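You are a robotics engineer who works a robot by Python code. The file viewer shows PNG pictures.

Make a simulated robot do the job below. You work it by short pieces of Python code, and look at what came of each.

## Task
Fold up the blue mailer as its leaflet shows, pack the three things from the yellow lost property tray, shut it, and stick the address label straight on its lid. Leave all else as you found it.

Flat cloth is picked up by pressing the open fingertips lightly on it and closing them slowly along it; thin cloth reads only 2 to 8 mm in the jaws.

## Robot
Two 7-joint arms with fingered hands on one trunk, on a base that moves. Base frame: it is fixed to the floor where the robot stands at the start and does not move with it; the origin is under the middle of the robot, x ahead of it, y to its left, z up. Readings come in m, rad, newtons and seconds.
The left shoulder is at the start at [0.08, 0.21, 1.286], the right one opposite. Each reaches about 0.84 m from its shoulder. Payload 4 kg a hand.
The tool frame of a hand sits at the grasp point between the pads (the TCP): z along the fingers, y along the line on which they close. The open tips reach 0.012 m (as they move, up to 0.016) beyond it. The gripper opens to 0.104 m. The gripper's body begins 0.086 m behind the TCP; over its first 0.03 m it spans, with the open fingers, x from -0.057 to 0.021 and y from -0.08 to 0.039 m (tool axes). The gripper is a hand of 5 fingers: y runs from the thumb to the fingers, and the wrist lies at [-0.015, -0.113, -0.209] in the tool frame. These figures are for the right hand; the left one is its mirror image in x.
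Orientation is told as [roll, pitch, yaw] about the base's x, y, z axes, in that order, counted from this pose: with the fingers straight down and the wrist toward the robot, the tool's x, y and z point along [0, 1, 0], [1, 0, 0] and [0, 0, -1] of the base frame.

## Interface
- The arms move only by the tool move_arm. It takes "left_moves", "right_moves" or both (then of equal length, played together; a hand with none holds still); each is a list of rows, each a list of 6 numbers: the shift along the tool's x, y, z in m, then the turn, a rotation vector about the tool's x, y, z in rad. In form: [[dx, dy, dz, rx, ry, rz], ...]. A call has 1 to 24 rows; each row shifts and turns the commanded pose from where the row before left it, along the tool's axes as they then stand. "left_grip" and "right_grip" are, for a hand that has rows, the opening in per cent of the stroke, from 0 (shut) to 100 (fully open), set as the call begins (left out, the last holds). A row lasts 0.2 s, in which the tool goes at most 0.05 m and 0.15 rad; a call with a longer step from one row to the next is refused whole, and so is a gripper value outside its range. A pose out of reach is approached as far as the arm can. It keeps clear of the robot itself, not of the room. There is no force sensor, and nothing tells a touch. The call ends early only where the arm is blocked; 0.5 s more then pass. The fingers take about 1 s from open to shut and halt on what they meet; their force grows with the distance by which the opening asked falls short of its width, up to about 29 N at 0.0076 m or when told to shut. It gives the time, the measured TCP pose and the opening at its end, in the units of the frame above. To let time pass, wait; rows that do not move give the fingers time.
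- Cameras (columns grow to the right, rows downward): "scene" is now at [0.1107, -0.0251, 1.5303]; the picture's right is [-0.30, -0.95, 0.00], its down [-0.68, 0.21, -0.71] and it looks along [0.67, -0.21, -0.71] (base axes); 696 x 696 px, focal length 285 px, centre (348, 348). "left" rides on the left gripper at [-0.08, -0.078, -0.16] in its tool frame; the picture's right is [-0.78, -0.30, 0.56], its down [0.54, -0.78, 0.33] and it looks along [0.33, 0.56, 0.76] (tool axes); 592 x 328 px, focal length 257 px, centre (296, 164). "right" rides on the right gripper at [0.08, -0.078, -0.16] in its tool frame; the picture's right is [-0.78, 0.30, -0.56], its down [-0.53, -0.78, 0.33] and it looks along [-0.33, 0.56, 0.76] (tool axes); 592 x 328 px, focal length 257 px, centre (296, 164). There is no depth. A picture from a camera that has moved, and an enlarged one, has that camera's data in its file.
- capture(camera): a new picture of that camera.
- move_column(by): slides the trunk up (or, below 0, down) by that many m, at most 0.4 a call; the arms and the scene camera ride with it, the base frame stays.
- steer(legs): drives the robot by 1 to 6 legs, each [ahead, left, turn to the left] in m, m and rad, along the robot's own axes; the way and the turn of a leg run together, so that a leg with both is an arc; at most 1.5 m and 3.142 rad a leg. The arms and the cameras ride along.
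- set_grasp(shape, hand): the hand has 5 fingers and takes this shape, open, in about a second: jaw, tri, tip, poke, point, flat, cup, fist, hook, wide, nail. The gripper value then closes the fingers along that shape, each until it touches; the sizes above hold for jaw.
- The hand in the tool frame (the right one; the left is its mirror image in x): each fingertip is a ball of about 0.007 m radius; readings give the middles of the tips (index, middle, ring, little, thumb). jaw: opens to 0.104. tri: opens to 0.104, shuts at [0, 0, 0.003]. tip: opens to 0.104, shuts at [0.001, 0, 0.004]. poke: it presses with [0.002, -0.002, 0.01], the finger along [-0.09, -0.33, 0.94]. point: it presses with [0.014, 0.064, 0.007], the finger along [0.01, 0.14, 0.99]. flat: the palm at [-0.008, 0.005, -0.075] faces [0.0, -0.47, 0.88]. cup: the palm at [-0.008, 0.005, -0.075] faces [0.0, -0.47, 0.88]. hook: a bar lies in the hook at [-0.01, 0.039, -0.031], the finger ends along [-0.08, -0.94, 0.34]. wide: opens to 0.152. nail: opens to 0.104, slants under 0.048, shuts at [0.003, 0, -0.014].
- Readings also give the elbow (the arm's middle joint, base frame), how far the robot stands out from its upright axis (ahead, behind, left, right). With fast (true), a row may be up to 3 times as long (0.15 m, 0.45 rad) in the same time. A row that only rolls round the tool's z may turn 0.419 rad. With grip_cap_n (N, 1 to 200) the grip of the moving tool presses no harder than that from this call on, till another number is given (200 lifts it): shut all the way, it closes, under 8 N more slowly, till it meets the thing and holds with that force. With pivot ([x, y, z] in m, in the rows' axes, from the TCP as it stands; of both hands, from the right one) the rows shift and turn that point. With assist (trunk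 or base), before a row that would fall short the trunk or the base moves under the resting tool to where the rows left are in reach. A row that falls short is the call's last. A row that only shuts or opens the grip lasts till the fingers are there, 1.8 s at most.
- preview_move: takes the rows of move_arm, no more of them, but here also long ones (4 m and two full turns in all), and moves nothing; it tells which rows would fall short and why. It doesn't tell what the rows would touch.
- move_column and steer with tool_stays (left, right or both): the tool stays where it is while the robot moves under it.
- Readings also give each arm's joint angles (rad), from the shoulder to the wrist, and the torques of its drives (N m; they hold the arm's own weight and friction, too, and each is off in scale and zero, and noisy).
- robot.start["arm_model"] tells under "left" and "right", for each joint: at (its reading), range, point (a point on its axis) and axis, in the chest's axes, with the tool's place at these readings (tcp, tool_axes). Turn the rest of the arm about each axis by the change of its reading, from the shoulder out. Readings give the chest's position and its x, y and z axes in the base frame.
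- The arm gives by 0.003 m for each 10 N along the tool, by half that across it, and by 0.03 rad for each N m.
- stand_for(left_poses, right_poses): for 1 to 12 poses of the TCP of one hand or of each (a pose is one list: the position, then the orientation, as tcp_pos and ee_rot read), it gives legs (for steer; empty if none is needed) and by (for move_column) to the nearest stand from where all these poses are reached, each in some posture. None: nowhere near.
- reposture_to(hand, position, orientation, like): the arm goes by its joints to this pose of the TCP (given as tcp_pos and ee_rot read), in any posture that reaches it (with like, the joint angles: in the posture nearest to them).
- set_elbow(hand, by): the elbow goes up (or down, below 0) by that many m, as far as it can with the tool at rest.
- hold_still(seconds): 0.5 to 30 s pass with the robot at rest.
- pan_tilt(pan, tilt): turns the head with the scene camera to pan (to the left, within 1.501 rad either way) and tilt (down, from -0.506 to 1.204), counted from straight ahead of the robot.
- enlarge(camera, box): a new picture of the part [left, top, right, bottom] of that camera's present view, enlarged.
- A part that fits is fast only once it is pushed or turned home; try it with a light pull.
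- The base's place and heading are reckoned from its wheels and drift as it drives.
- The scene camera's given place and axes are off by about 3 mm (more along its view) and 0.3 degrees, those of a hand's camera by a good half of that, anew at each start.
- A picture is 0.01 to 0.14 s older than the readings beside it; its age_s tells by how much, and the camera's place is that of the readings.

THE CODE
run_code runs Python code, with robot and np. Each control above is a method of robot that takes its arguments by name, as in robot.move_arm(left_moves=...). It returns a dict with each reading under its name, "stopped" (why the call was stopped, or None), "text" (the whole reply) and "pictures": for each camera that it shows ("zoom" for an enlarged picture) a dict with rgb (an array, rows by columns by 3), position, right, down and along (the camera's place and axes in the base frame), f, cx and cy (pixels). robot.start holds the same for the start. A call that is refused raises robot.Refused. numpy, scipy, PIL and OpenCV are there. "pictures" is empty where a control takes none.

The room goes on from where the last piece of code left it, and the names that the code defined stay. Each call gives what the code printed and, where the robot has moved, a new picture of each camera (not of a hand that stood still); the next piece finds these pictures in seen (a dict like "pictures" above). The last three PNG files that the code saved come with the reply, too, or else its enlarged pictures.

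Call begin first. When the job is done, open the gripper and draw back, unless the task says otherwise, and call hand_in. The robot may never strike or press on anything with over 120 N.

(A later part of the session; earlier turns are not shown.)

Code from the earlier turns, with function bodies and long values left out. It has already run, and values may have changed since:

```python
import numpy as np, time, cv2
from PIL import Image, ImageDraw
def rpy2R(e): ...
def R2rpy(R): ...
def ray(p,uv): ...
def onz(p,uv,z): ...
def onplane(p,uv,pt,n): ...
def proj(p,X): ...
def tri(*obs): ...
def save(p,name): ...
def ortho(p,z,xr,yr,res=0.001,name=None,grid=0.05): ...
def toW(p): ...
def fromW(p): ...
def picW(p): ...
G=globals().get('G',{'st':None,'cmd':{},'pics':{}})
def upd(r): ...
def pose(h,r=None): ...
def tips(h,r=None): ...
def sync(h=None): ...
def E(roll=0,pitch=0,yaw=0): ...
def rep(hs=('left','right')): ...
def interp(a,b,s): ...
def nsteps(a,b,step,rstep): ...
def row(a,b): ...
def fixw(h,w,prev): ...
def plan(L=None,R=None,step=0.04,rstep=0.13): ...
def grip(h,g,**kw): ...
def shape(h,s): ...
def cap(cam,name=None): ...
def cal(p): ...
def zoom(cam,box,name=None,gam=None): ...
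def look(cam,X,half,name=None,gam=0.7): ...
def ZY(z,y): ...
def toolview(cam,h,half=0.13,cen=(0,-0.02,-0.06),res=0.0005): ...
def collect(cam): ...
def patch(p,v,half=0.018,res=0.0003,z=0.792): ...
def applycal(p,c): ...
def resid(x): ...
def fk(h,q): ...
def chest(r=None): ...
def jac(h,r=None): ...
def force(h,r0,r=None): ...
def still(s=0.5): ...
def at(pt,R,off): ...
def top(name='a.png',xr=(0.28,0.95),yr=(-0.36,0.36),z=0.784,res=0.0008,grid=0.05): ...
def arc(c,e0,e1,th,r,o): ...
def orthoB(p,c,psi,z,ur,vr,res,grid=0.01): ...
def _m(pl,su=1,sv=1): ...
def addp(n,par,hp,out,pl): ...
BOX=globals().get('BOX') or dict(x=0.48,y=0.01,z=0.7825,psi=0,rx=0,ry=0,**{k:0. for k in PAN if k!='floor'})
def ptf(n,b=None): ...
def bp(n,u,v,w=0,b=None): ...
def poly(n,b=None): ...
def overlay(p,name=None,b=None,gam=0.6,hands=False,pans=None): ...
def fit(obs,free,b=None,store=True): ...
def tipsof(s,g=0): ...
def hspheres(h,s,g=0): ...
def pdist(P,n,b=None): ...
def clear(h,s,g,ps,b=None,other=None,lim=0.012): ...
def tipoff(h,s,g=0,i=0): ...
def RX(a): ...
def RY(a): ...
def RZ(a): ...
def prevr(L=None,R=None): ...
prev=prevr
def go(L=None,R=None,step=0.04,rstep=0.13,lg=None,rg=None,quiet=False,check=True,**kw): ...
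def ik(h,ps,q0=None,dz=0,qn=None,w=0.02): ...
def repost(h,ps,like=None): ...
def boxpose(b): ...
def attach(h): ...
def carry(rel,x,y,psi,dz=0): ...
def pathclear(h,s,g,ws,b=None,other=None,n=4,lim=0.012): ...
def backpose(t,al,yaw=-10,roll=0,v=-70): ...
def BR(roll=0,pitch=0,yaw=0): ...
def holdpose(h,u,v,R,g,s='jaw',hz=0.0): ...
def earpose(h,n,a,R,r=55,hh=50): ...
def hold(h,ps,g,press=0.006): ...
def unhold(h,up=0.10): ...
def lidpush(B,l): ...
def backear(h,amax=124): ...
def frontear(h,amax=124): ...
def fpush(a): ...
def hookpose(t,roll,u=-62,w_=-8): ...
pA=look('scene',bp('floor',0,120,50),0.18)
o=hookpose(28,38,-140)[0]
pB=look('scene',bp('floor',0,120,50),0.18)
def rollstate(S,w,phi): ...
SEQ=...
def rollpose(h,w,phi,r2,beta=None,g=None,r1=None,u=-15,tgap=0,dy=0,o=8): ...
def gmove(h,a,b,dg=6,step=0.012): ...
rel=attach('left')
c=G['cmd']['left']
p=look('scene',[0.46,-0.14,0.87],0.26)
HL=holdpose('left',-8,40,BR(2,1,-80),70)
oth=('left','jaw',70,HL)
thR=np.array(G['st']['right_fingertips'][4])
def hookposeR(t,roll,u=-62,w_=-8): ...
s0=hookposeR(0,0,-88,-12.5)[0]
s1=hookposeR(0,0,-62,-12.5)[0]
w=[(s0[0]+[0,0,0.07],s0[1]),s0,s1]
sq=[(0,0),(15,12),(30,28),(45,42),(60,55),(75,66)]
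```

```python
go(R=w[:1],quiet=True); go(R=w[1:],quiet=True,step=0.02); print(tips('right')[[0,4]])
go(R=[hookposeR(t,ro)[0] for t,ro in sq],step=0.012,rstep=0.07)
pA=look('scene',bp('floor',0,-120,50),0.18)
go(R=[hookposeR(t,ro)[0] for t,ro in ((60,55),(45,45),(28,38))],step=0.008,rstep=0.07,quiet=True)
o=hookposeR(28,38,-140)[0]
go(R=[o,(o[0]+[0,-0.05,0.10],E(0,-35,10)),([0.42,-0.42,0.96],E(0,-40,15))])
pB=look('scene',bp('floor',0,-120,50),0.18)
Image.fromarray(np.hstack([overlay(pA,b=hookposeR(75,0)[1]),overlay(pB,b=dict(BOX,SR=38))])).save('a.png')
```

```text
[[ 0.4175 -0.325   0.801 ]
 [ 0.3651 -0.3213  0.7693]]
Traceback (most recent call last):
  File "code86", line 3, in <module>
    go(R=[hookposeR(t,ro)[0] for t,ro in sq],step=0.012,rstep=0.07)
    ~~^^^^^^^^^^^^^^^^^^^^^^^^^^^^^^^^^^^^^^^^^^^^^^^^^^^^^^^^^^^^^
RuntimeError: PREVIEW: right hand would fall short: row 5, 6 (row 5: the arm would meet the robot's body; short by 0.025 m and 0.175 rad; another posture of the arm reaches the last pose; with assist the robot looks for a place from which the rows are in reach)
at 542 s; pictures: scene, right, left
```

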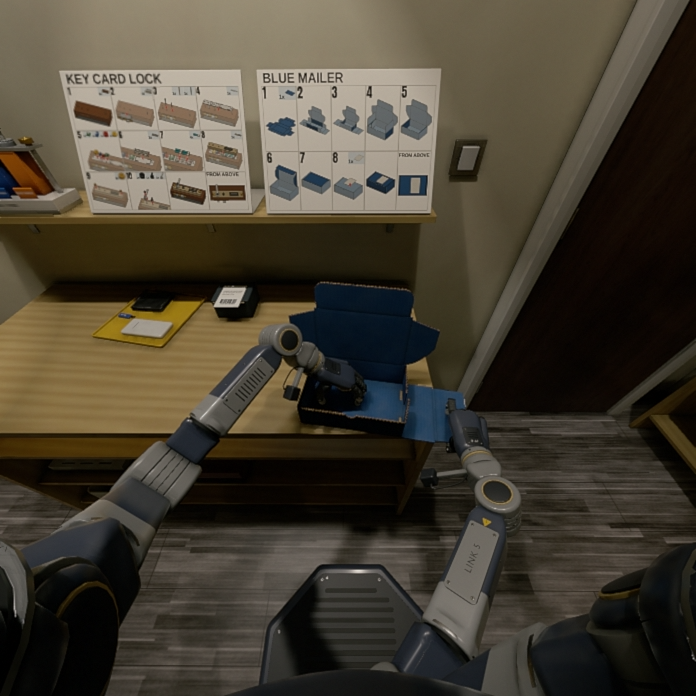

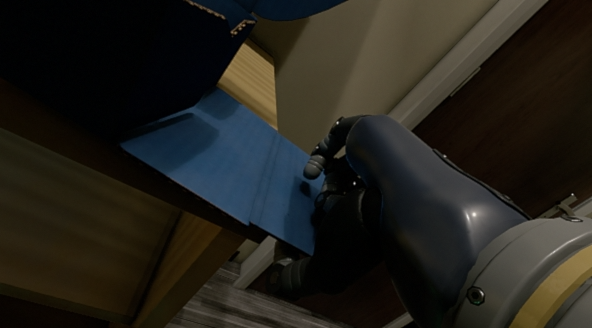

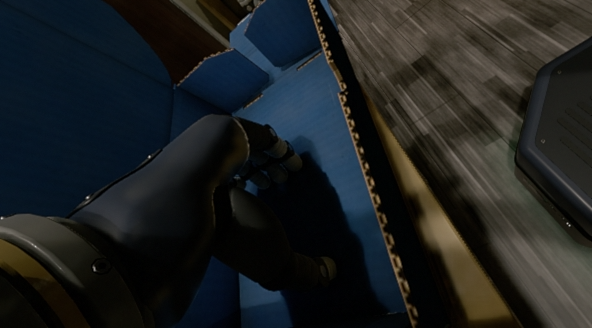

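```python
rep(['right']); print(toW(G['st']['right_elbow']))
upd(robot.set_elbow(hand='right',by=-0.06)); rep(['right']); print(toW(G['st']['right_elbow']))
print(prev(R=[hookposeR(t,ro)[0] for t,ro in sq]))
```

```text
right p [ 0.3989 -0.3247  0.7737] rpy [  0.7 -31.8  -4.4] err mm [ 2.8 -1.3 -0.9] deg 1.0 gap 0.0477 nail q [ 1.28 -0.59 -0.63  1.91 -2.34  0.65  1.85]
[-0.033  -0.1327  0.9168]
right p [ 0.3984 -0.3243  0.7738] rpy [  0.9 -31.9  -4.4] err mm [ 2.3 -0.8 -0.8] deg 1.1 gap 0.0477 nail q [ 1.18 -0.55 -0.59  1.92 -2.35  0.6   1.92]
[-0.0471 -0.1471  0.9098]
right hand would fall short: row 5, 6 (row 5: the arm would meet the robot's body; short by 0.024 m and 0.175 rad; another posture of the arm reaches the last pose; with assist the robot looks for a place from which the rows are in reach)
at 543 s; pictures: scene
```

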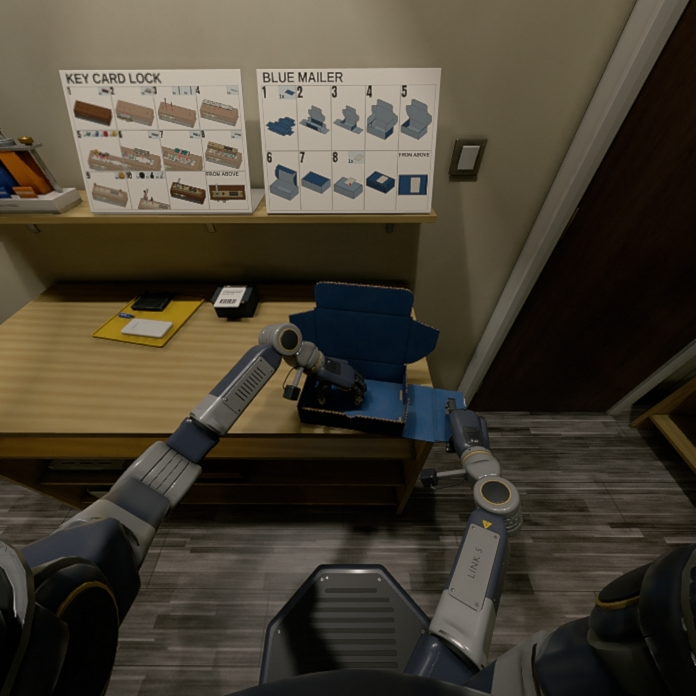

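```python
up=(s0[0]+[-0.01,0,0.10],s0[1])
go(R=[s0,up],quiet=True,step=0.025)
print(ik('right',up)[0]); repost('right',up)
print(prev(R=[s0,s1]+[hookposeR(t,ro)[0] for t,ro in sq]))
go(R=[s0,s1],step=0.02); print(tips('right')[[0,4]])
print(prev(R=[hookposeR(t,ro)[0] for t,ro in sq]))
```

```text
[ 0.0735 -0.4808  0.0512  2.2951  0.0857 -0.6145 -0.0629]
right p [ 0.3601 -0.32    0.8746] rpy [  0.2 -32.2  -4.9] err mm [-0.4 -0.7  0. ] deg 0.3 gap 0.0477 nail q [ 0.08 -0.5   0.04  2.3   0.07 -0.6  -0.05]
every row is in reach
right p [ 0.397  -0.3245  0.7737] rpy [  0.2 -32.2  -4.9] err mm [ 0.9 -1.  -0.9] deg 0.3 gap 0.0477 nail q [ 0.04 -0.41  0.07  1.92  0.1  -0.3  -0.08]
[[ 0.4154 -0.3248  0.8011]
 [ 0.3633 -0.3206  0.769 ]]
every row is in reach
at 551 s; pictures: scene, right
```

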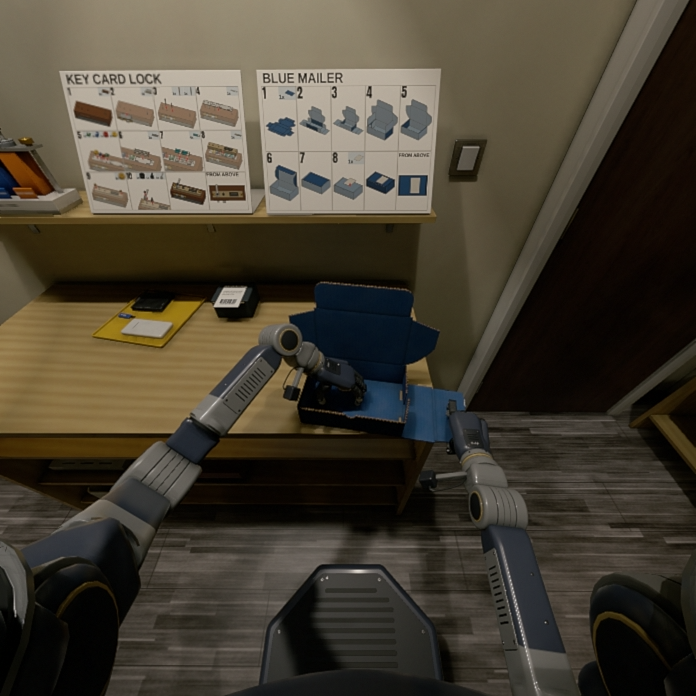

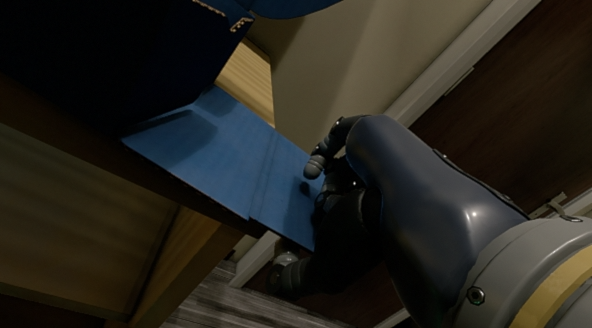

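```python
go(R=[hookposeR(t,ro)[0] for t,ro in sq],step=0.012,rstep=0.07)
pA=look('scene',bp('floor',0,-120,50),0.18)
go(R=[hookposeR(t,ro)[0] for t,ro in ((60,55),(45,45),(28,38))],step=0.008,rstep=0.07,quiet=True)
o=hookposeR(28,38,-130)[0]
go(R=[o,(o[0]+[0,-0.05,0.10],E(0,-35,10)),([0.42,-0.42,0.96],E(0,-40,15))])
pB=look('scene',bp('floor',0,-120,50),0.18)
Image.fromarray(np.hstack([overlay(pA,b=hookposeR(75,0)[1]),overlay(pB,b=dict(BOX,SR=38))])).save('a.png')
```

```text
right p [ 0.41   -0.2404  0.8913] rpy [-69.7 -12.7  25.2] err mm [ 0.5 -0.9  0.9] deg 0.4 gap 0.0465 nail q [ 0.25 -0.07 -0.97  1.86 -1.36 -1.18  0.06]
right p [ 0.4212 -0.422   0.9614] rpy [  0.1 -39.8  15.1] err mm [ 1.2 -2.   1.4] deg 0.2 gap 0.0467 nail q [-1.2  -0.88  1.53  2.01  1.45 -0.55 -0.54]
at 561 s; pictures: scene, right, a.png
```

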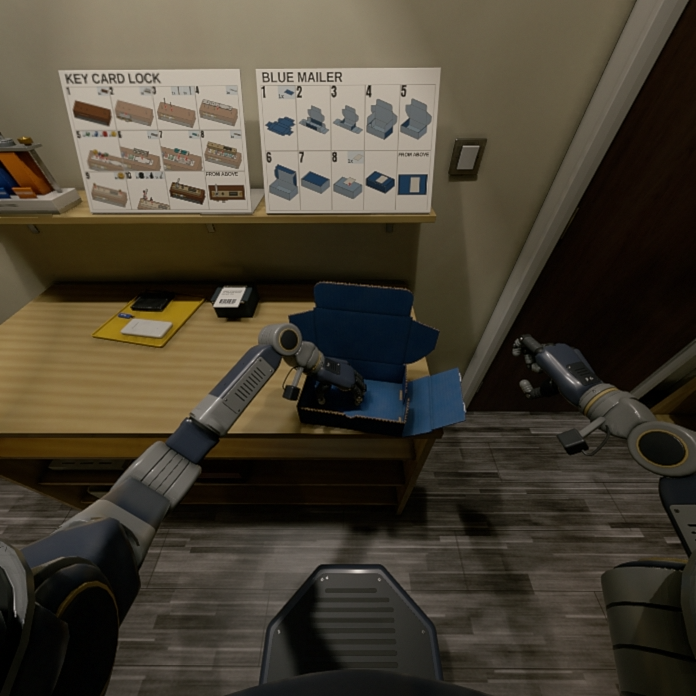

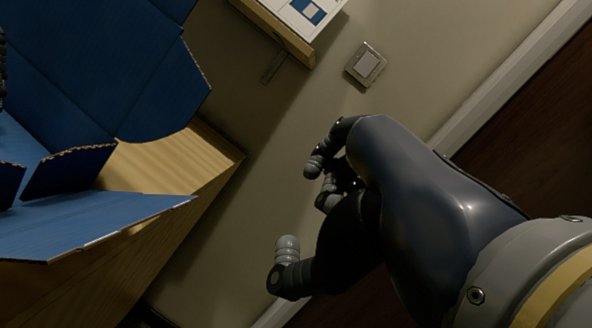

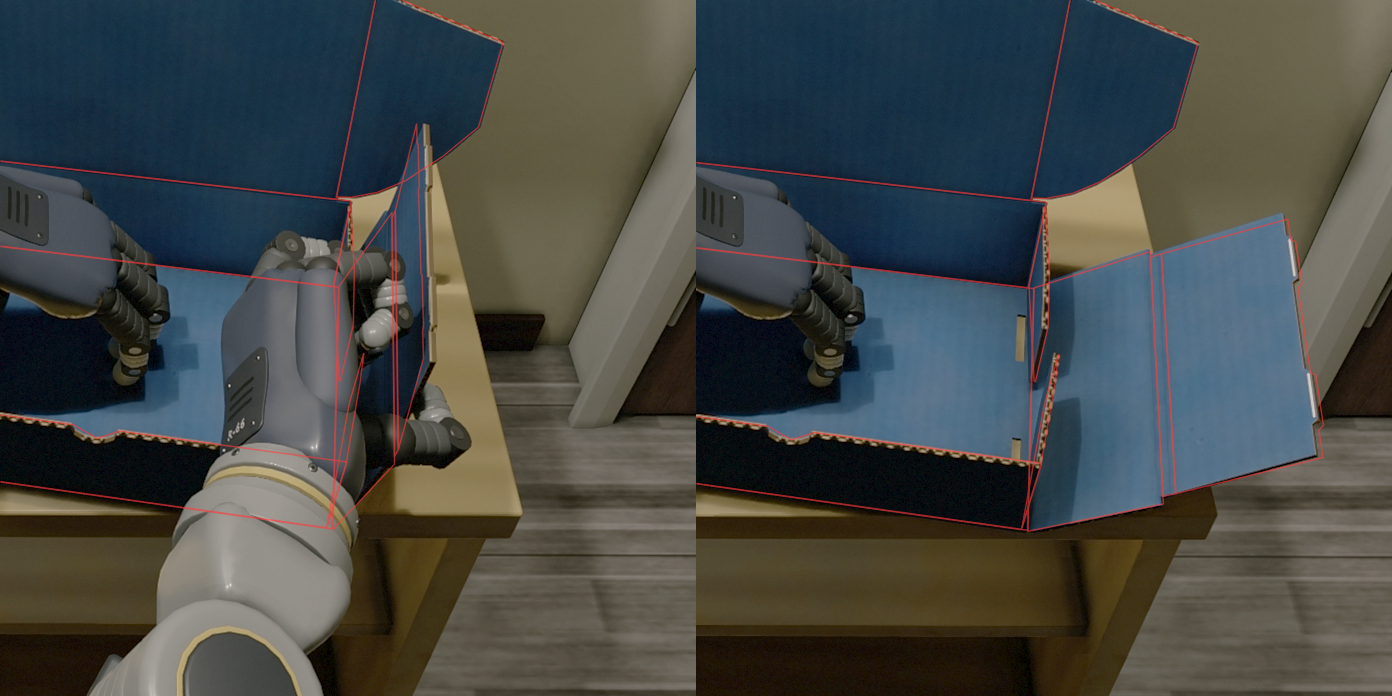

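```python
BOX.update(SR=39,TR=0,IR=1)
shape('right','jaw'); grip('right',35); G['g']['right']=35
ps=(np.array([0.42,-0.42,0.96]),E(0,-40,15))
upd(robot.set_elbow(hand='right',by=-0.12)); repost('right',ps)
W_=[rollpose('right',**s) for s in SEQ]
for x_ in W_: print(x_[1],x_[0][0],clear('right','jaw',x_[1],x_[0],x_[3],oth,0.006))
pre=[(W_[0][0][0]+[-0.02,-0.04,0.04],W_[0][0][1])]
pathclear('right','jaw',35,[G['cmd']['right']]+pre+[W_[0][0]],None,oth)
print(prev(R=pre+[x_[0] for x_ in W_]))
```

```text
right p [ 0.4197 -0.4208  0.9593] rpy [  0.1 -39.8  15. ] err mm [-0.3 -0.8 -0.7] deg 0.2 gap 0.0365 jaw q [ 0.44  0.19  0.41  2.01  1.05 -1.38 -0.87]
35.0 [ 0.3942 -0.381   0.8456] {}
35.0 [ 0.3983 -0.356   0.8381] {'IR': 'f0 -1'}
35.0 [ 0.4069 -0.3119  0.8768] {'IR': 'f0tip 1'}
35.0 [ 0.4167 -0.2647  0.892 ] {'IR': 'f0tip -1'}
35.0 [ 0.4255 -0.2254  0.8924] {'IR': 'f0tip 0'}
72.4 [ 0.4269 -0.2167  0.8681] {'IR': 'f1tip 0'}
65.1 [ 0.4286 -0.2064  0.8614] {'eFR': 'thtip -1', 'SR': 'thtip 5', 'IR': 'f0tip -0'}
57.2 [ 0.4296 -0.2005  0.8532] {'eFR': 'thtip -5', 'SR': 'thtip 1', 'IR': 'f0tip 0'}
53.3 [ 0.4297 -0.1996  0.8451] {'eFR': 'thtip -5', 'SR': 'thtip 0', 'IR': 'f1tip 0'}
47.4 [ 0.4296 -0.2003  0.8375] {'eFR': 'thtip -5', 'SR': 'thtip 0', 'IR': 'f1tip 0'}
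40.3 [ 0.4292 -0.2027  0.8294] {'eFR': 'thtip -5', 'SR': 'thtip 0', 'IR': 'f0tip -0'}
31.6 [ 0.4285 -0.207   0.8202] {'eFR': 'thtip -5', 'SR': 'thtip 0', 'IR': 'f0tip -0'}
20.9 [ 0.4276 -0.2123  0.8133] {'eFR': 'thtip -5', 'SR': 'thtip 0', 'IR': 'f0tip 0'}
8.7 [ 0.4266 -0.2183  0.81  ] {'eFR': 'thtip -5', 'SR': 'thtip 0', 'IR': 'f2tip 0'}
every row is in reach
at 570 s; pictures: scene, right
```

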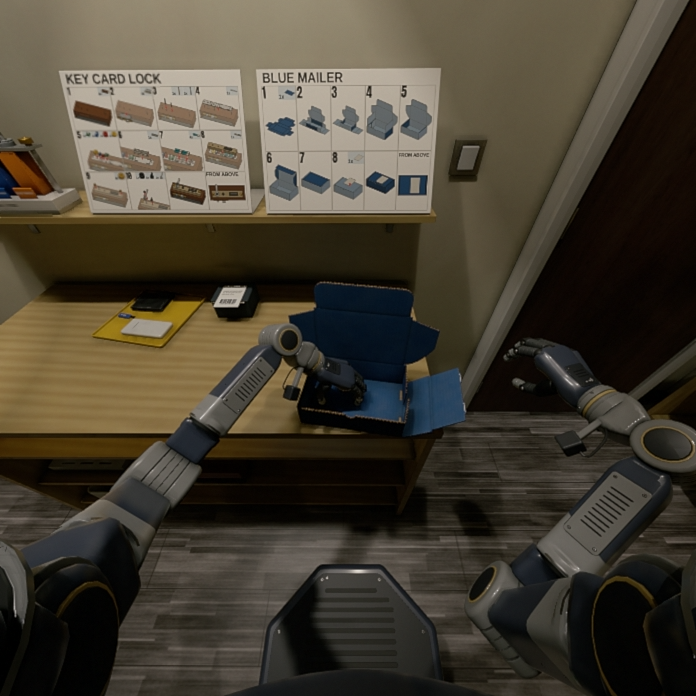

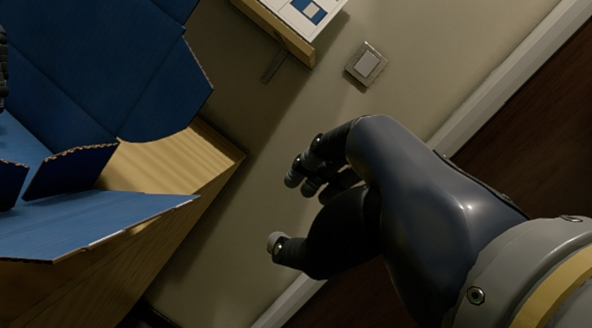

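```python
go(R=pre+[W_[0][0]],quiet=True)
t=prev(R=[x_[0] for x_ in W_[1:]]); print(t); assert 'short' not in t
go(R=[x_[0] for x_ in W_[1:5]],step=0.012,rstep=0.07)
gmove('right',W_[4],W_[5])
p=look('scene',bp('floor',0,-100,60),0.14); overlay(p,'a.png',b=dict(W_[5][3],eFR=90,eBR=90));
p=look('left',bp('floor',0,-110,50),0.08); overlay(p,'b.png',b=W_[5][3],gam=0.45,pans=['IR']);
```

```text
every row is in reach
right p [ 0.4247 -0.2262  0.893 ] rpy [ -0.3 -55.4  81. ] err mm [-0.8 -0.8  0.6] deg 0.5 gap 0.0357 jaw q [ 0.55  0.45 -0.22  1.21  1.72 -1.75 -1.49]
at 580 s; pictures: scene, right, a.png, b.png
```

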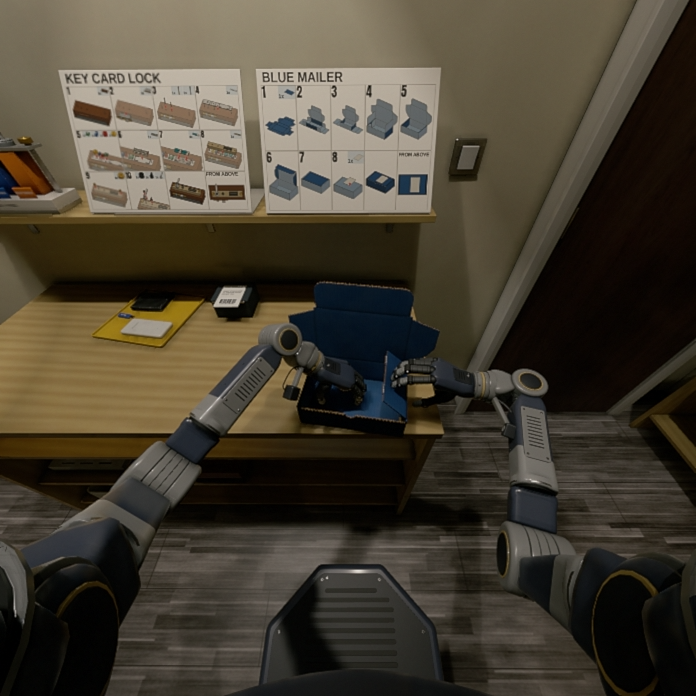

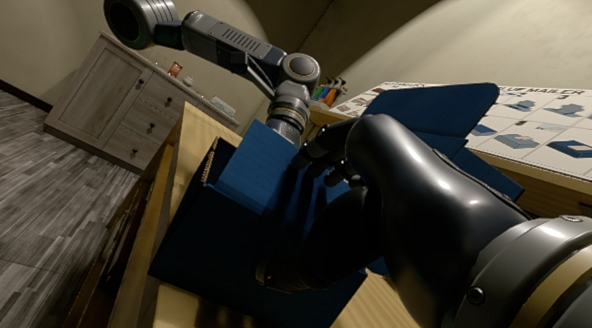

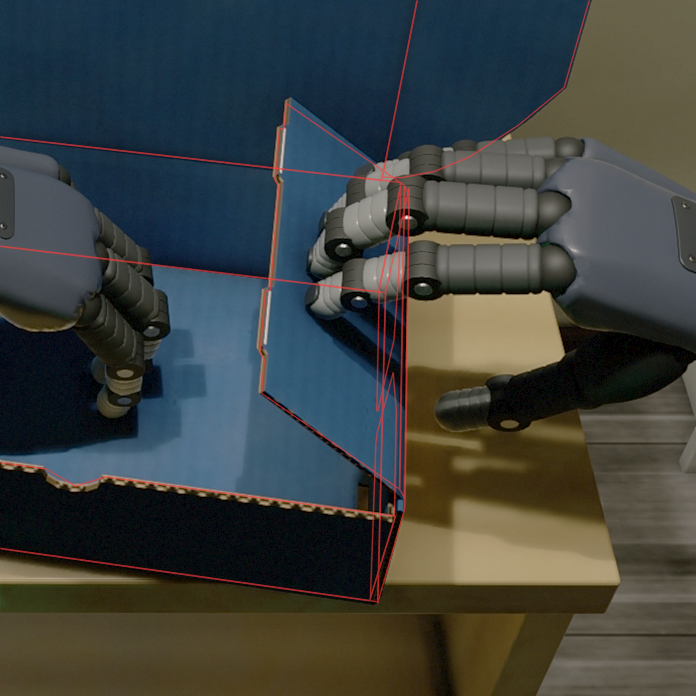

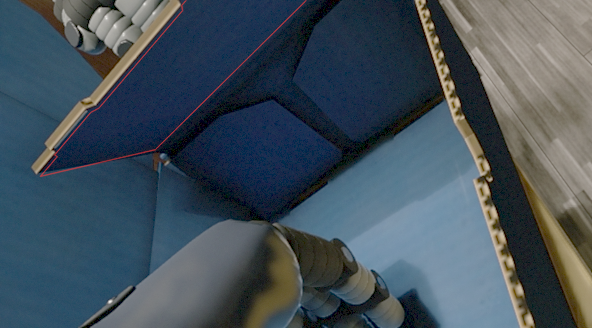

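```python
for i in (6,7,8,9,10,11):
    gmove('right',W_[i-1],W_[i]); print(W_[i][1],G['st']['right_finger_gap'],pose('right')[0]-G['cmd']['right'][0])
e1=((np.r_[W_[12][0][0][:2],0.8195],W_[12][0][1]),21); e2=((np.r_[W_[13][0][0][:2]+[0,0.002],0.822],W_[13][0][1]),8)
gmove('right',W_[11],e1); print(G['st']['right_finger_gap'],pose('right')[0]-G['cmd']['right'][0])
gmove('right',e1,e2); print(G['st']['right_finger_gap'],pose('right')[0]-G['cmd']['right'][0])
grip('right',0); G['g']['right']=0; still(1.5); print(G['st']['right_finger_gap'],pose('right')[0]-G['cmd']['right'][0])
p=look('scene',bp('floor',-20,-112,30),0.09,'a.png',0.45)
p=look('left',bp('floor',0,-110,10),0.06,'b.png',0.45)
```

```text
65.1 0.0653 [-0.0008  0.0006  0.0005]
57.2 0.0608 [-0.0002 -0.0008  0.0015]
53.3 0.056 [-0.0009  0.0014 -0.0007]
47.4 0.0464 [-0.0023 -0.0005  0.0006]
40.3 0.0399 [ 0.0001 -0.0002  0.0031]
31.6 0.0353 [0.     0.0005 0.0031]
0.0261 [-0.0001 -0.0015  0.0016]
0.0188 [ 0.0006  0.0013 -0.0008]
0.0181 [-0.0002  0.0009  0.0007]
at 590 s; pictures: scene, right, a.png, b.png
```

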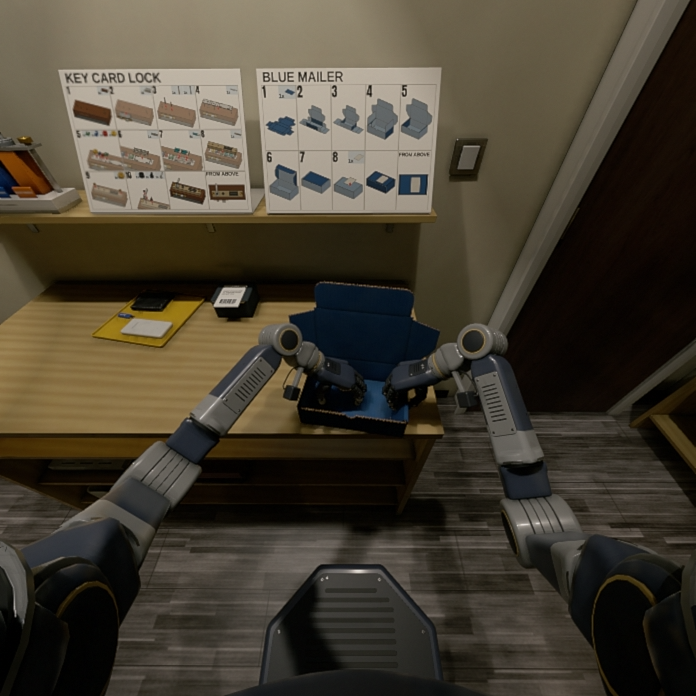

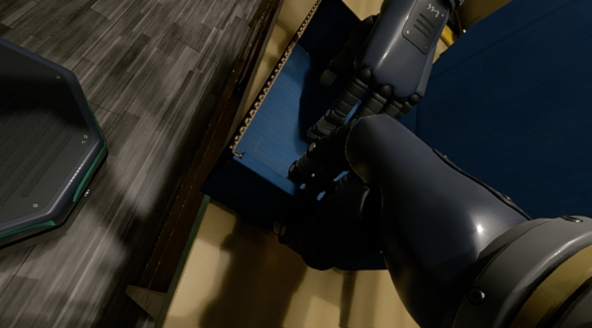

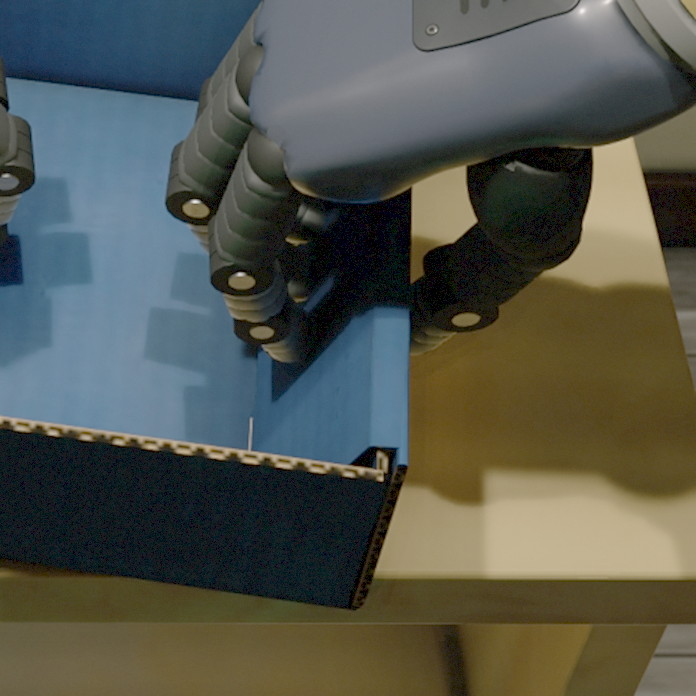

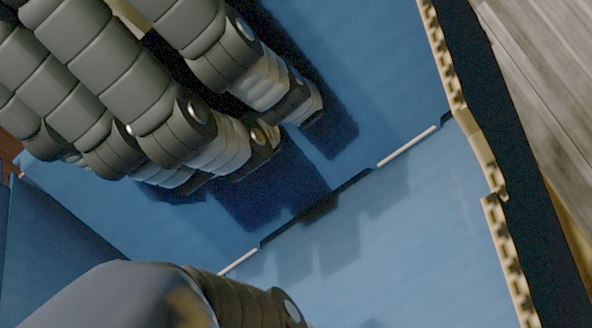

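```python
r0=G['st']; c=G['cmd']['right']
for dz in (0.002,0.004,0.006):
    go(R=[c[0]+[0,0,dz]],quiet=True); still(0.8); print(dz,pose('right')[0],G['st']['right_finger_gap'],force('right',r0).round(1))
    if G['st']['right_finger_gap']<0.009: break
p=look('scene',bp('floor',-20,-112,30),0.09,'a.png',0.45)
p=look('left',bp('floor',0,-110,10),0.06,'b.png',0.45)
```

```text
0.002 [ 0.4263 -0.2154  0.823 ] 0.0169 [ 1.4 -0.1  4.1]
0.004 [ 0.4264 -0.2181  0.8224] 0.0091 [6.7 6.6 9.6]
0.006 [ 0.427  -0.2179  0.8238] 0.0086 [ 6.   6.1 12.3]
at 595 s; pictures: scene, right, a.png, b.png
```

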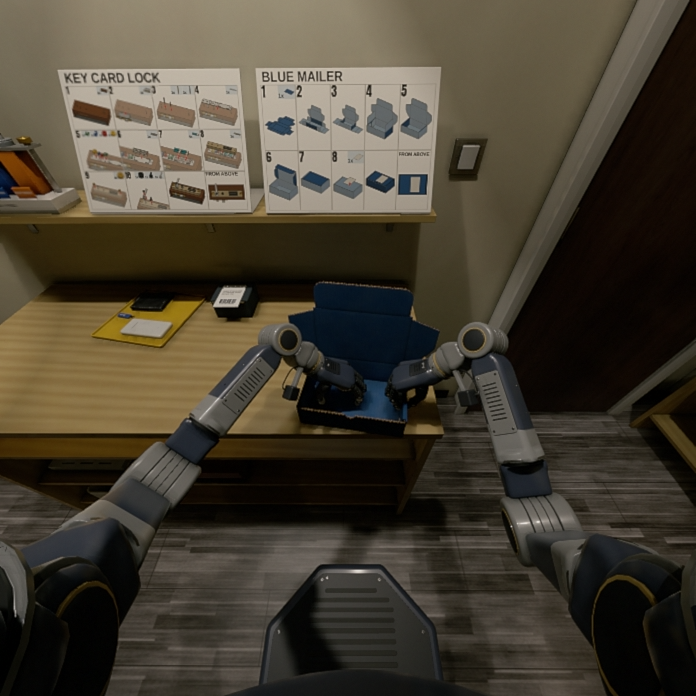

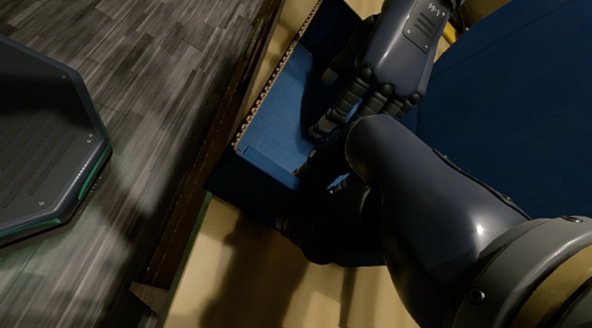

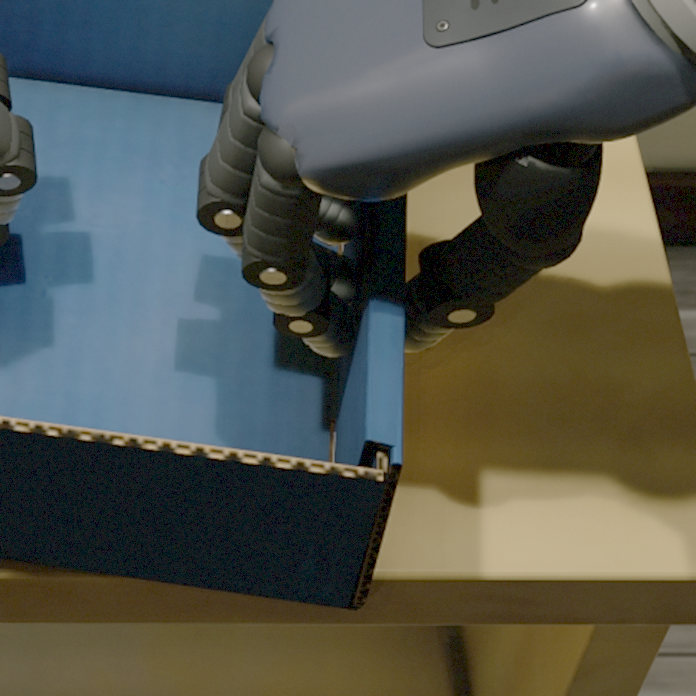

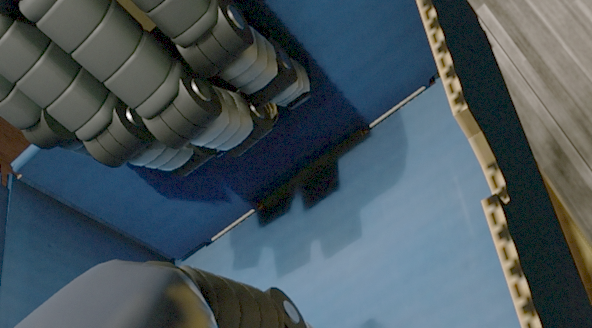

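```python
go(R=[c[0]+[0,-0.001,-0.006]],quiet=True,step=0.004); still(0.6); print(G['st']['right_finger_gap'],force('right',r0).round(1))
go(R=[c[0]+[0,-0.001,-0.001]],quiet=True)
grip('right',25); G['g']['right']=25; still(1.0)
p=look('scene',bp('floor',-20,-112,30),0.09,'a.png',0.45)
p=look('left',bp('floor',0,-110,10),0.06,'b.png',0.45)
```

```text
0.0081 [ 6.   6.8 -8.5]
at 599 s; pictures: scene, right, a.png, b.png
```

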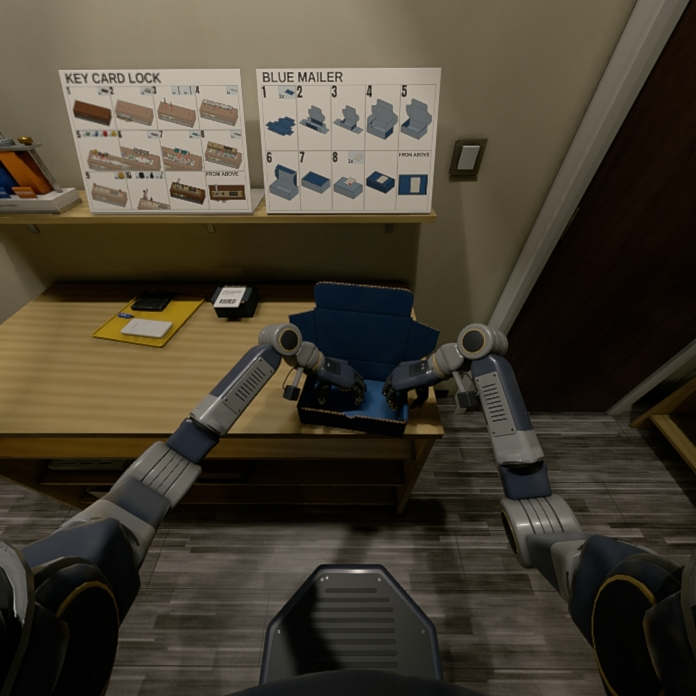

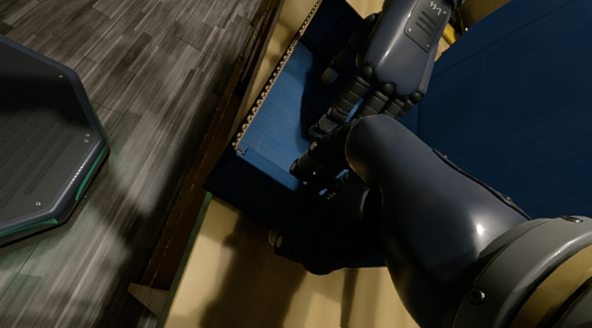

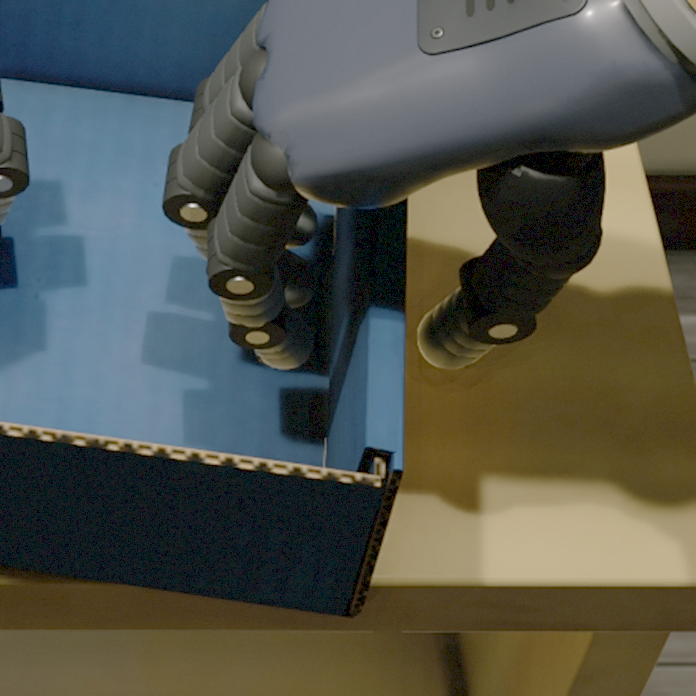

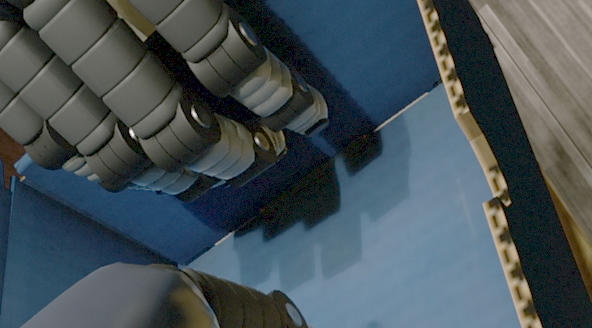

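```python
BOX.update(SR=90,TR=90,IR=90,eFR=90,eBR=90,F=88,B=88)
go(R=[G['cmd']['right'][0]+[0,0,0.08]],quiet=True)
unhold('left',0.12)
go(L=[(bp('floor',-25,110,115),BR(0,-20,-65))],R=[(bp('floor',-25,-130,115),BR(0,-20,65))],quiet=True)
ims=[]
for cam,v in (('left',-112),('right',112)):
    for u in (-40,40):
        q_=look(cam,bp('floor',u,v,2),0.022); ims.append((255*(q_['rgb']/255.)**0.4).astype(np.uint8))
Image.fromarray(np.vstack([np.hstack(ims[:2]),np.hstack(ims[2:])])).save('a.png')
p=look('scene',[0.46,-0.11,0.87],0.22); overlay(p,'b.png');
```

```text
at 604 s; pictures: scene, right, left, a.png, b.png
```

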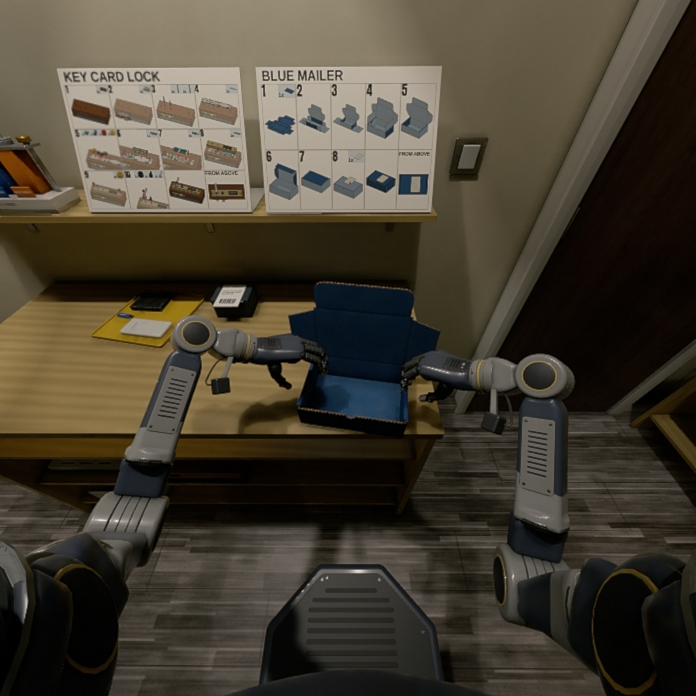

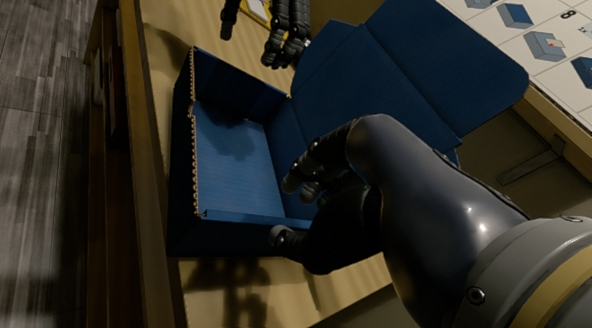

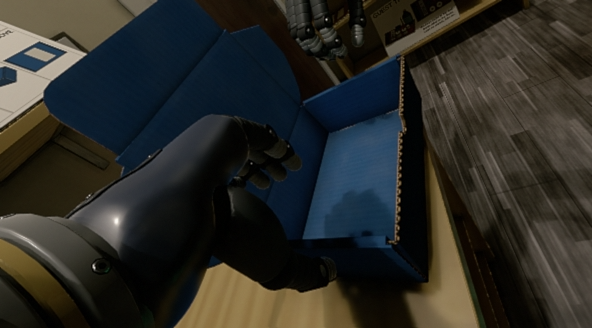

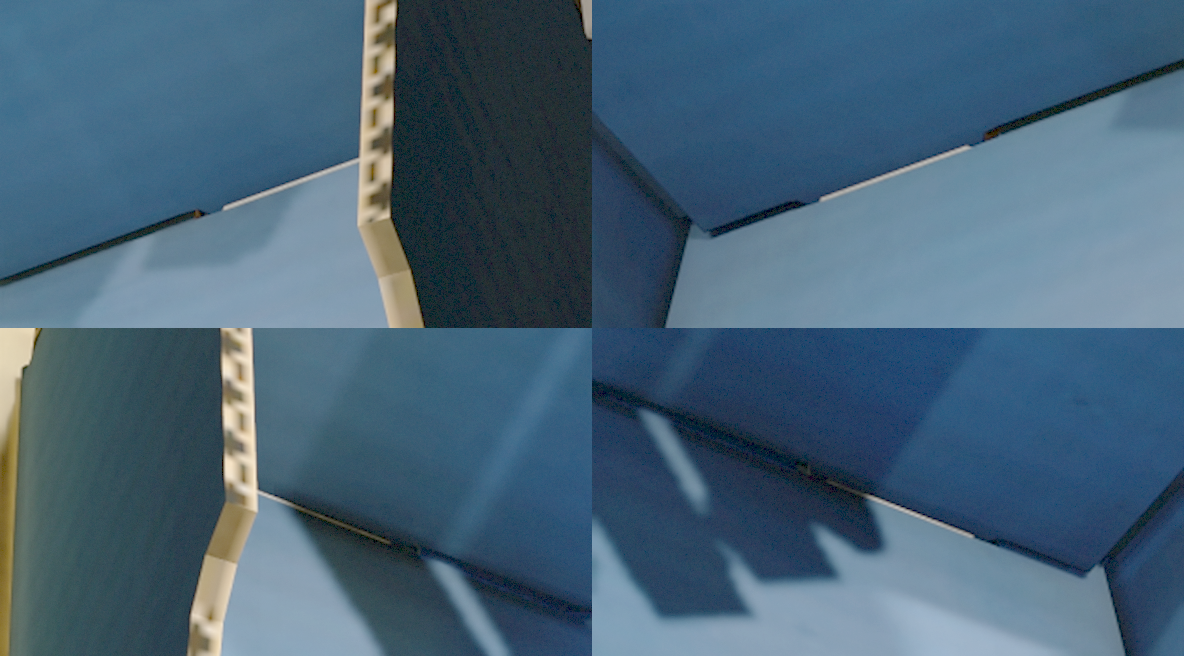

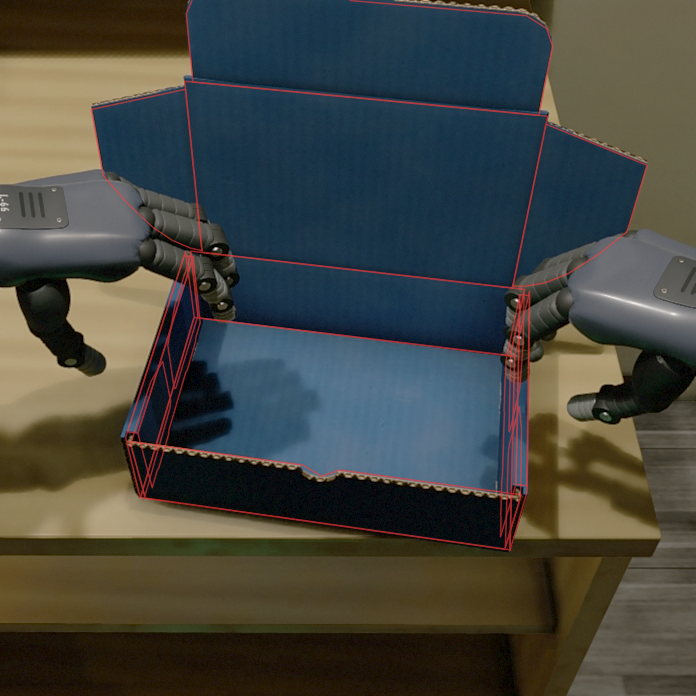

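```python
BOX.update(x=0.460,y=-0.105,psi=-9.5)
gL=(bp('floor',-15,117,45),BR(0,0,-90)); gR=(bp('floor',-15,-117,45),BR(0,0,90))
go(L=[(gL[0]+[0,0,0.06],gL[1]),gL],R=[(gR[0]+[0,0,0.06],gR[1]),gR],lg=35,rg=35,quiet=True,step=0.03)
upd(robot.move_arm(left_moves=[[0]*6],right_moves=[[0]*6],left_grip=0,right_grip=0,grip_cap_n=8)); G['g']={'left':0,'right':0}
print(G['st']['left_finger_gap'],G['st']['right_finger_gap'])
relL=attach('left'); relR=attach('right')
go(L=[carry(relL,0.46,-0.105,-9.5,0.012),carry(relL,0.46,-0.095,0,0.015)],R=[carry(relR,0.46,-0.105,-9.5,0.012),carry(relR,0.46,-0.095,0,0.015)],step=0.01,rstep=0.04)
p=look('scene',[0.46,-0.11,0.87],0.25); overlay(p,'b.png',b=dict(BOX,x=0.46,y=-0.095,psi=0,z=0.7975));
```

```text
0.0045 0.0031
left p [0.4441 0.0224 0.842 ] rpy [ -0.2  -0.1 -90.1] err mm [-0.9  0.4 -0.5] deg 0.2 gap 0.003 jaw q [ 0.58  0.84 -0.92  1.37  1.26 -1.6  -1.09]
right p [ 0.4454 -0.2107  0.8421] rpy [ 0.3  0.1 90.1] err mm [ 0.4  1.3 -0.4] deg 0.3 gap 0.0032 jaw q [ 0.39  0.72 -0.55  1.35  1.03 -1.78 -1.18]
at 611 s; pictures: scene, right, left, b.png
```

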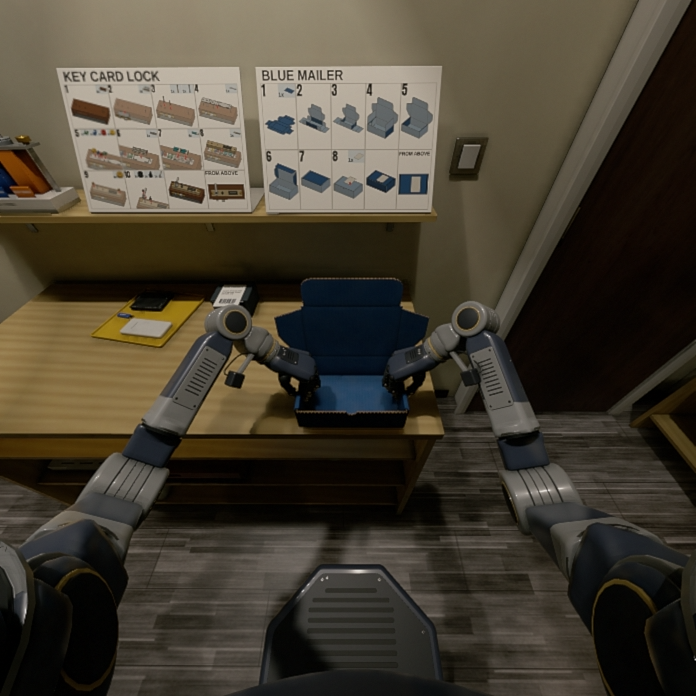

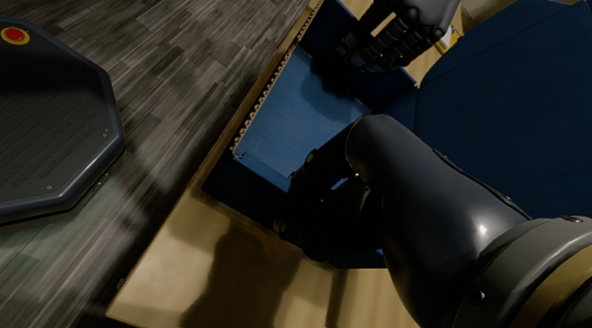

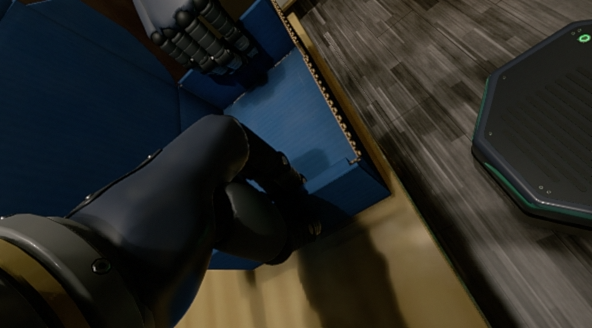

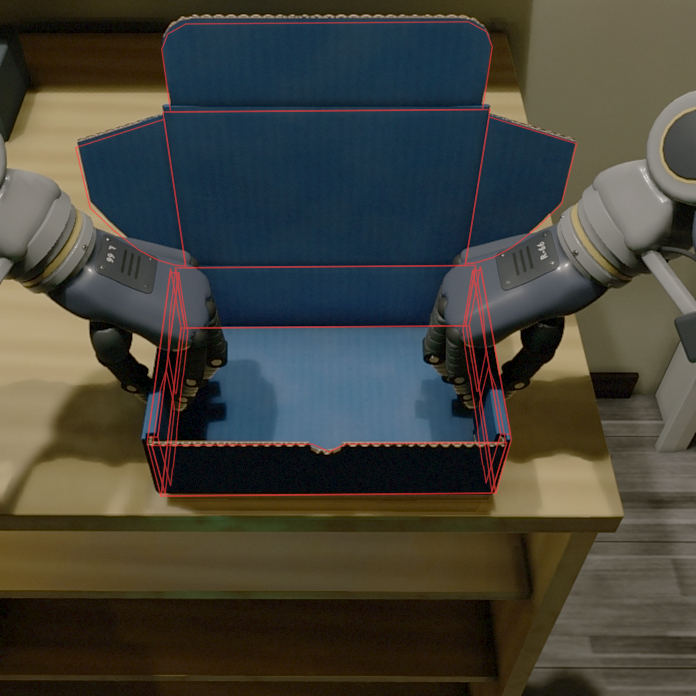

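```python
pS1=zoom('scene',[0,150,260,410])
r=upd(robot.steer(legs=[[0.0,0.28,0],[0.06,0,0]])); print(r['robot x, y, heading'],r['stopped']); sync(); rep()
c=(G['cmd']['left'][0]+G['cmd']['right'][0])/2; bx,by=c[0]+0.015,c[1]
go(L=[carry(relL,bx,by,0,0.0005)],R=[carry(relR,bx,by,0,0.0005)],step=0.008,quiet=True)
upd(robot.move_arm(left_moves=[[0]*6],right_moves=[[0]*6],left_grip=35,right_grip=35,grip_cap_n=200)); G['g']={'left':35,'right':35}
BOX.update(x=bx,y=by,psi=0)
go(L=[G['cmd']['left'][0]+[0,0,0.08],([0.40,by+0.30,0.97],E(0,-15,-30))],R=[G['cmd']['right'][0]+[0,0,0.08],([0.40,by-0.30,0.97],E(0,-15,30))],quiet=True)
p=look('scene',[bx,by,0.87],0.25); overlay(p,'b.png'); save(pS1,'a.png'); print(bx,by)
```

```text
[0.1903, -0.1389, -0.181] None
left p [0.5072 0.2903 0.8426] rpy [ -0.2   0.  -90.5] err mm [0. 0. 0.] deg 0.0 gap 0.003 jaw q [ 0.58  0.84 -0.92  1.37  1.26 -1.61 -1.09]
right p [0.5071 0.0599 0.8416] rpy [ 0.3  0.1 90.1] err mm [0. 0. 0.] deg 0.0 gap 0.003 jaw q [ 0.39  0.73 -0.55  1.35  1.03 -1.78 -1.18]
0.5221366673857658 0.17513141663579146
at 619 s; pictures: scene, right, left, b.png, a.png
```

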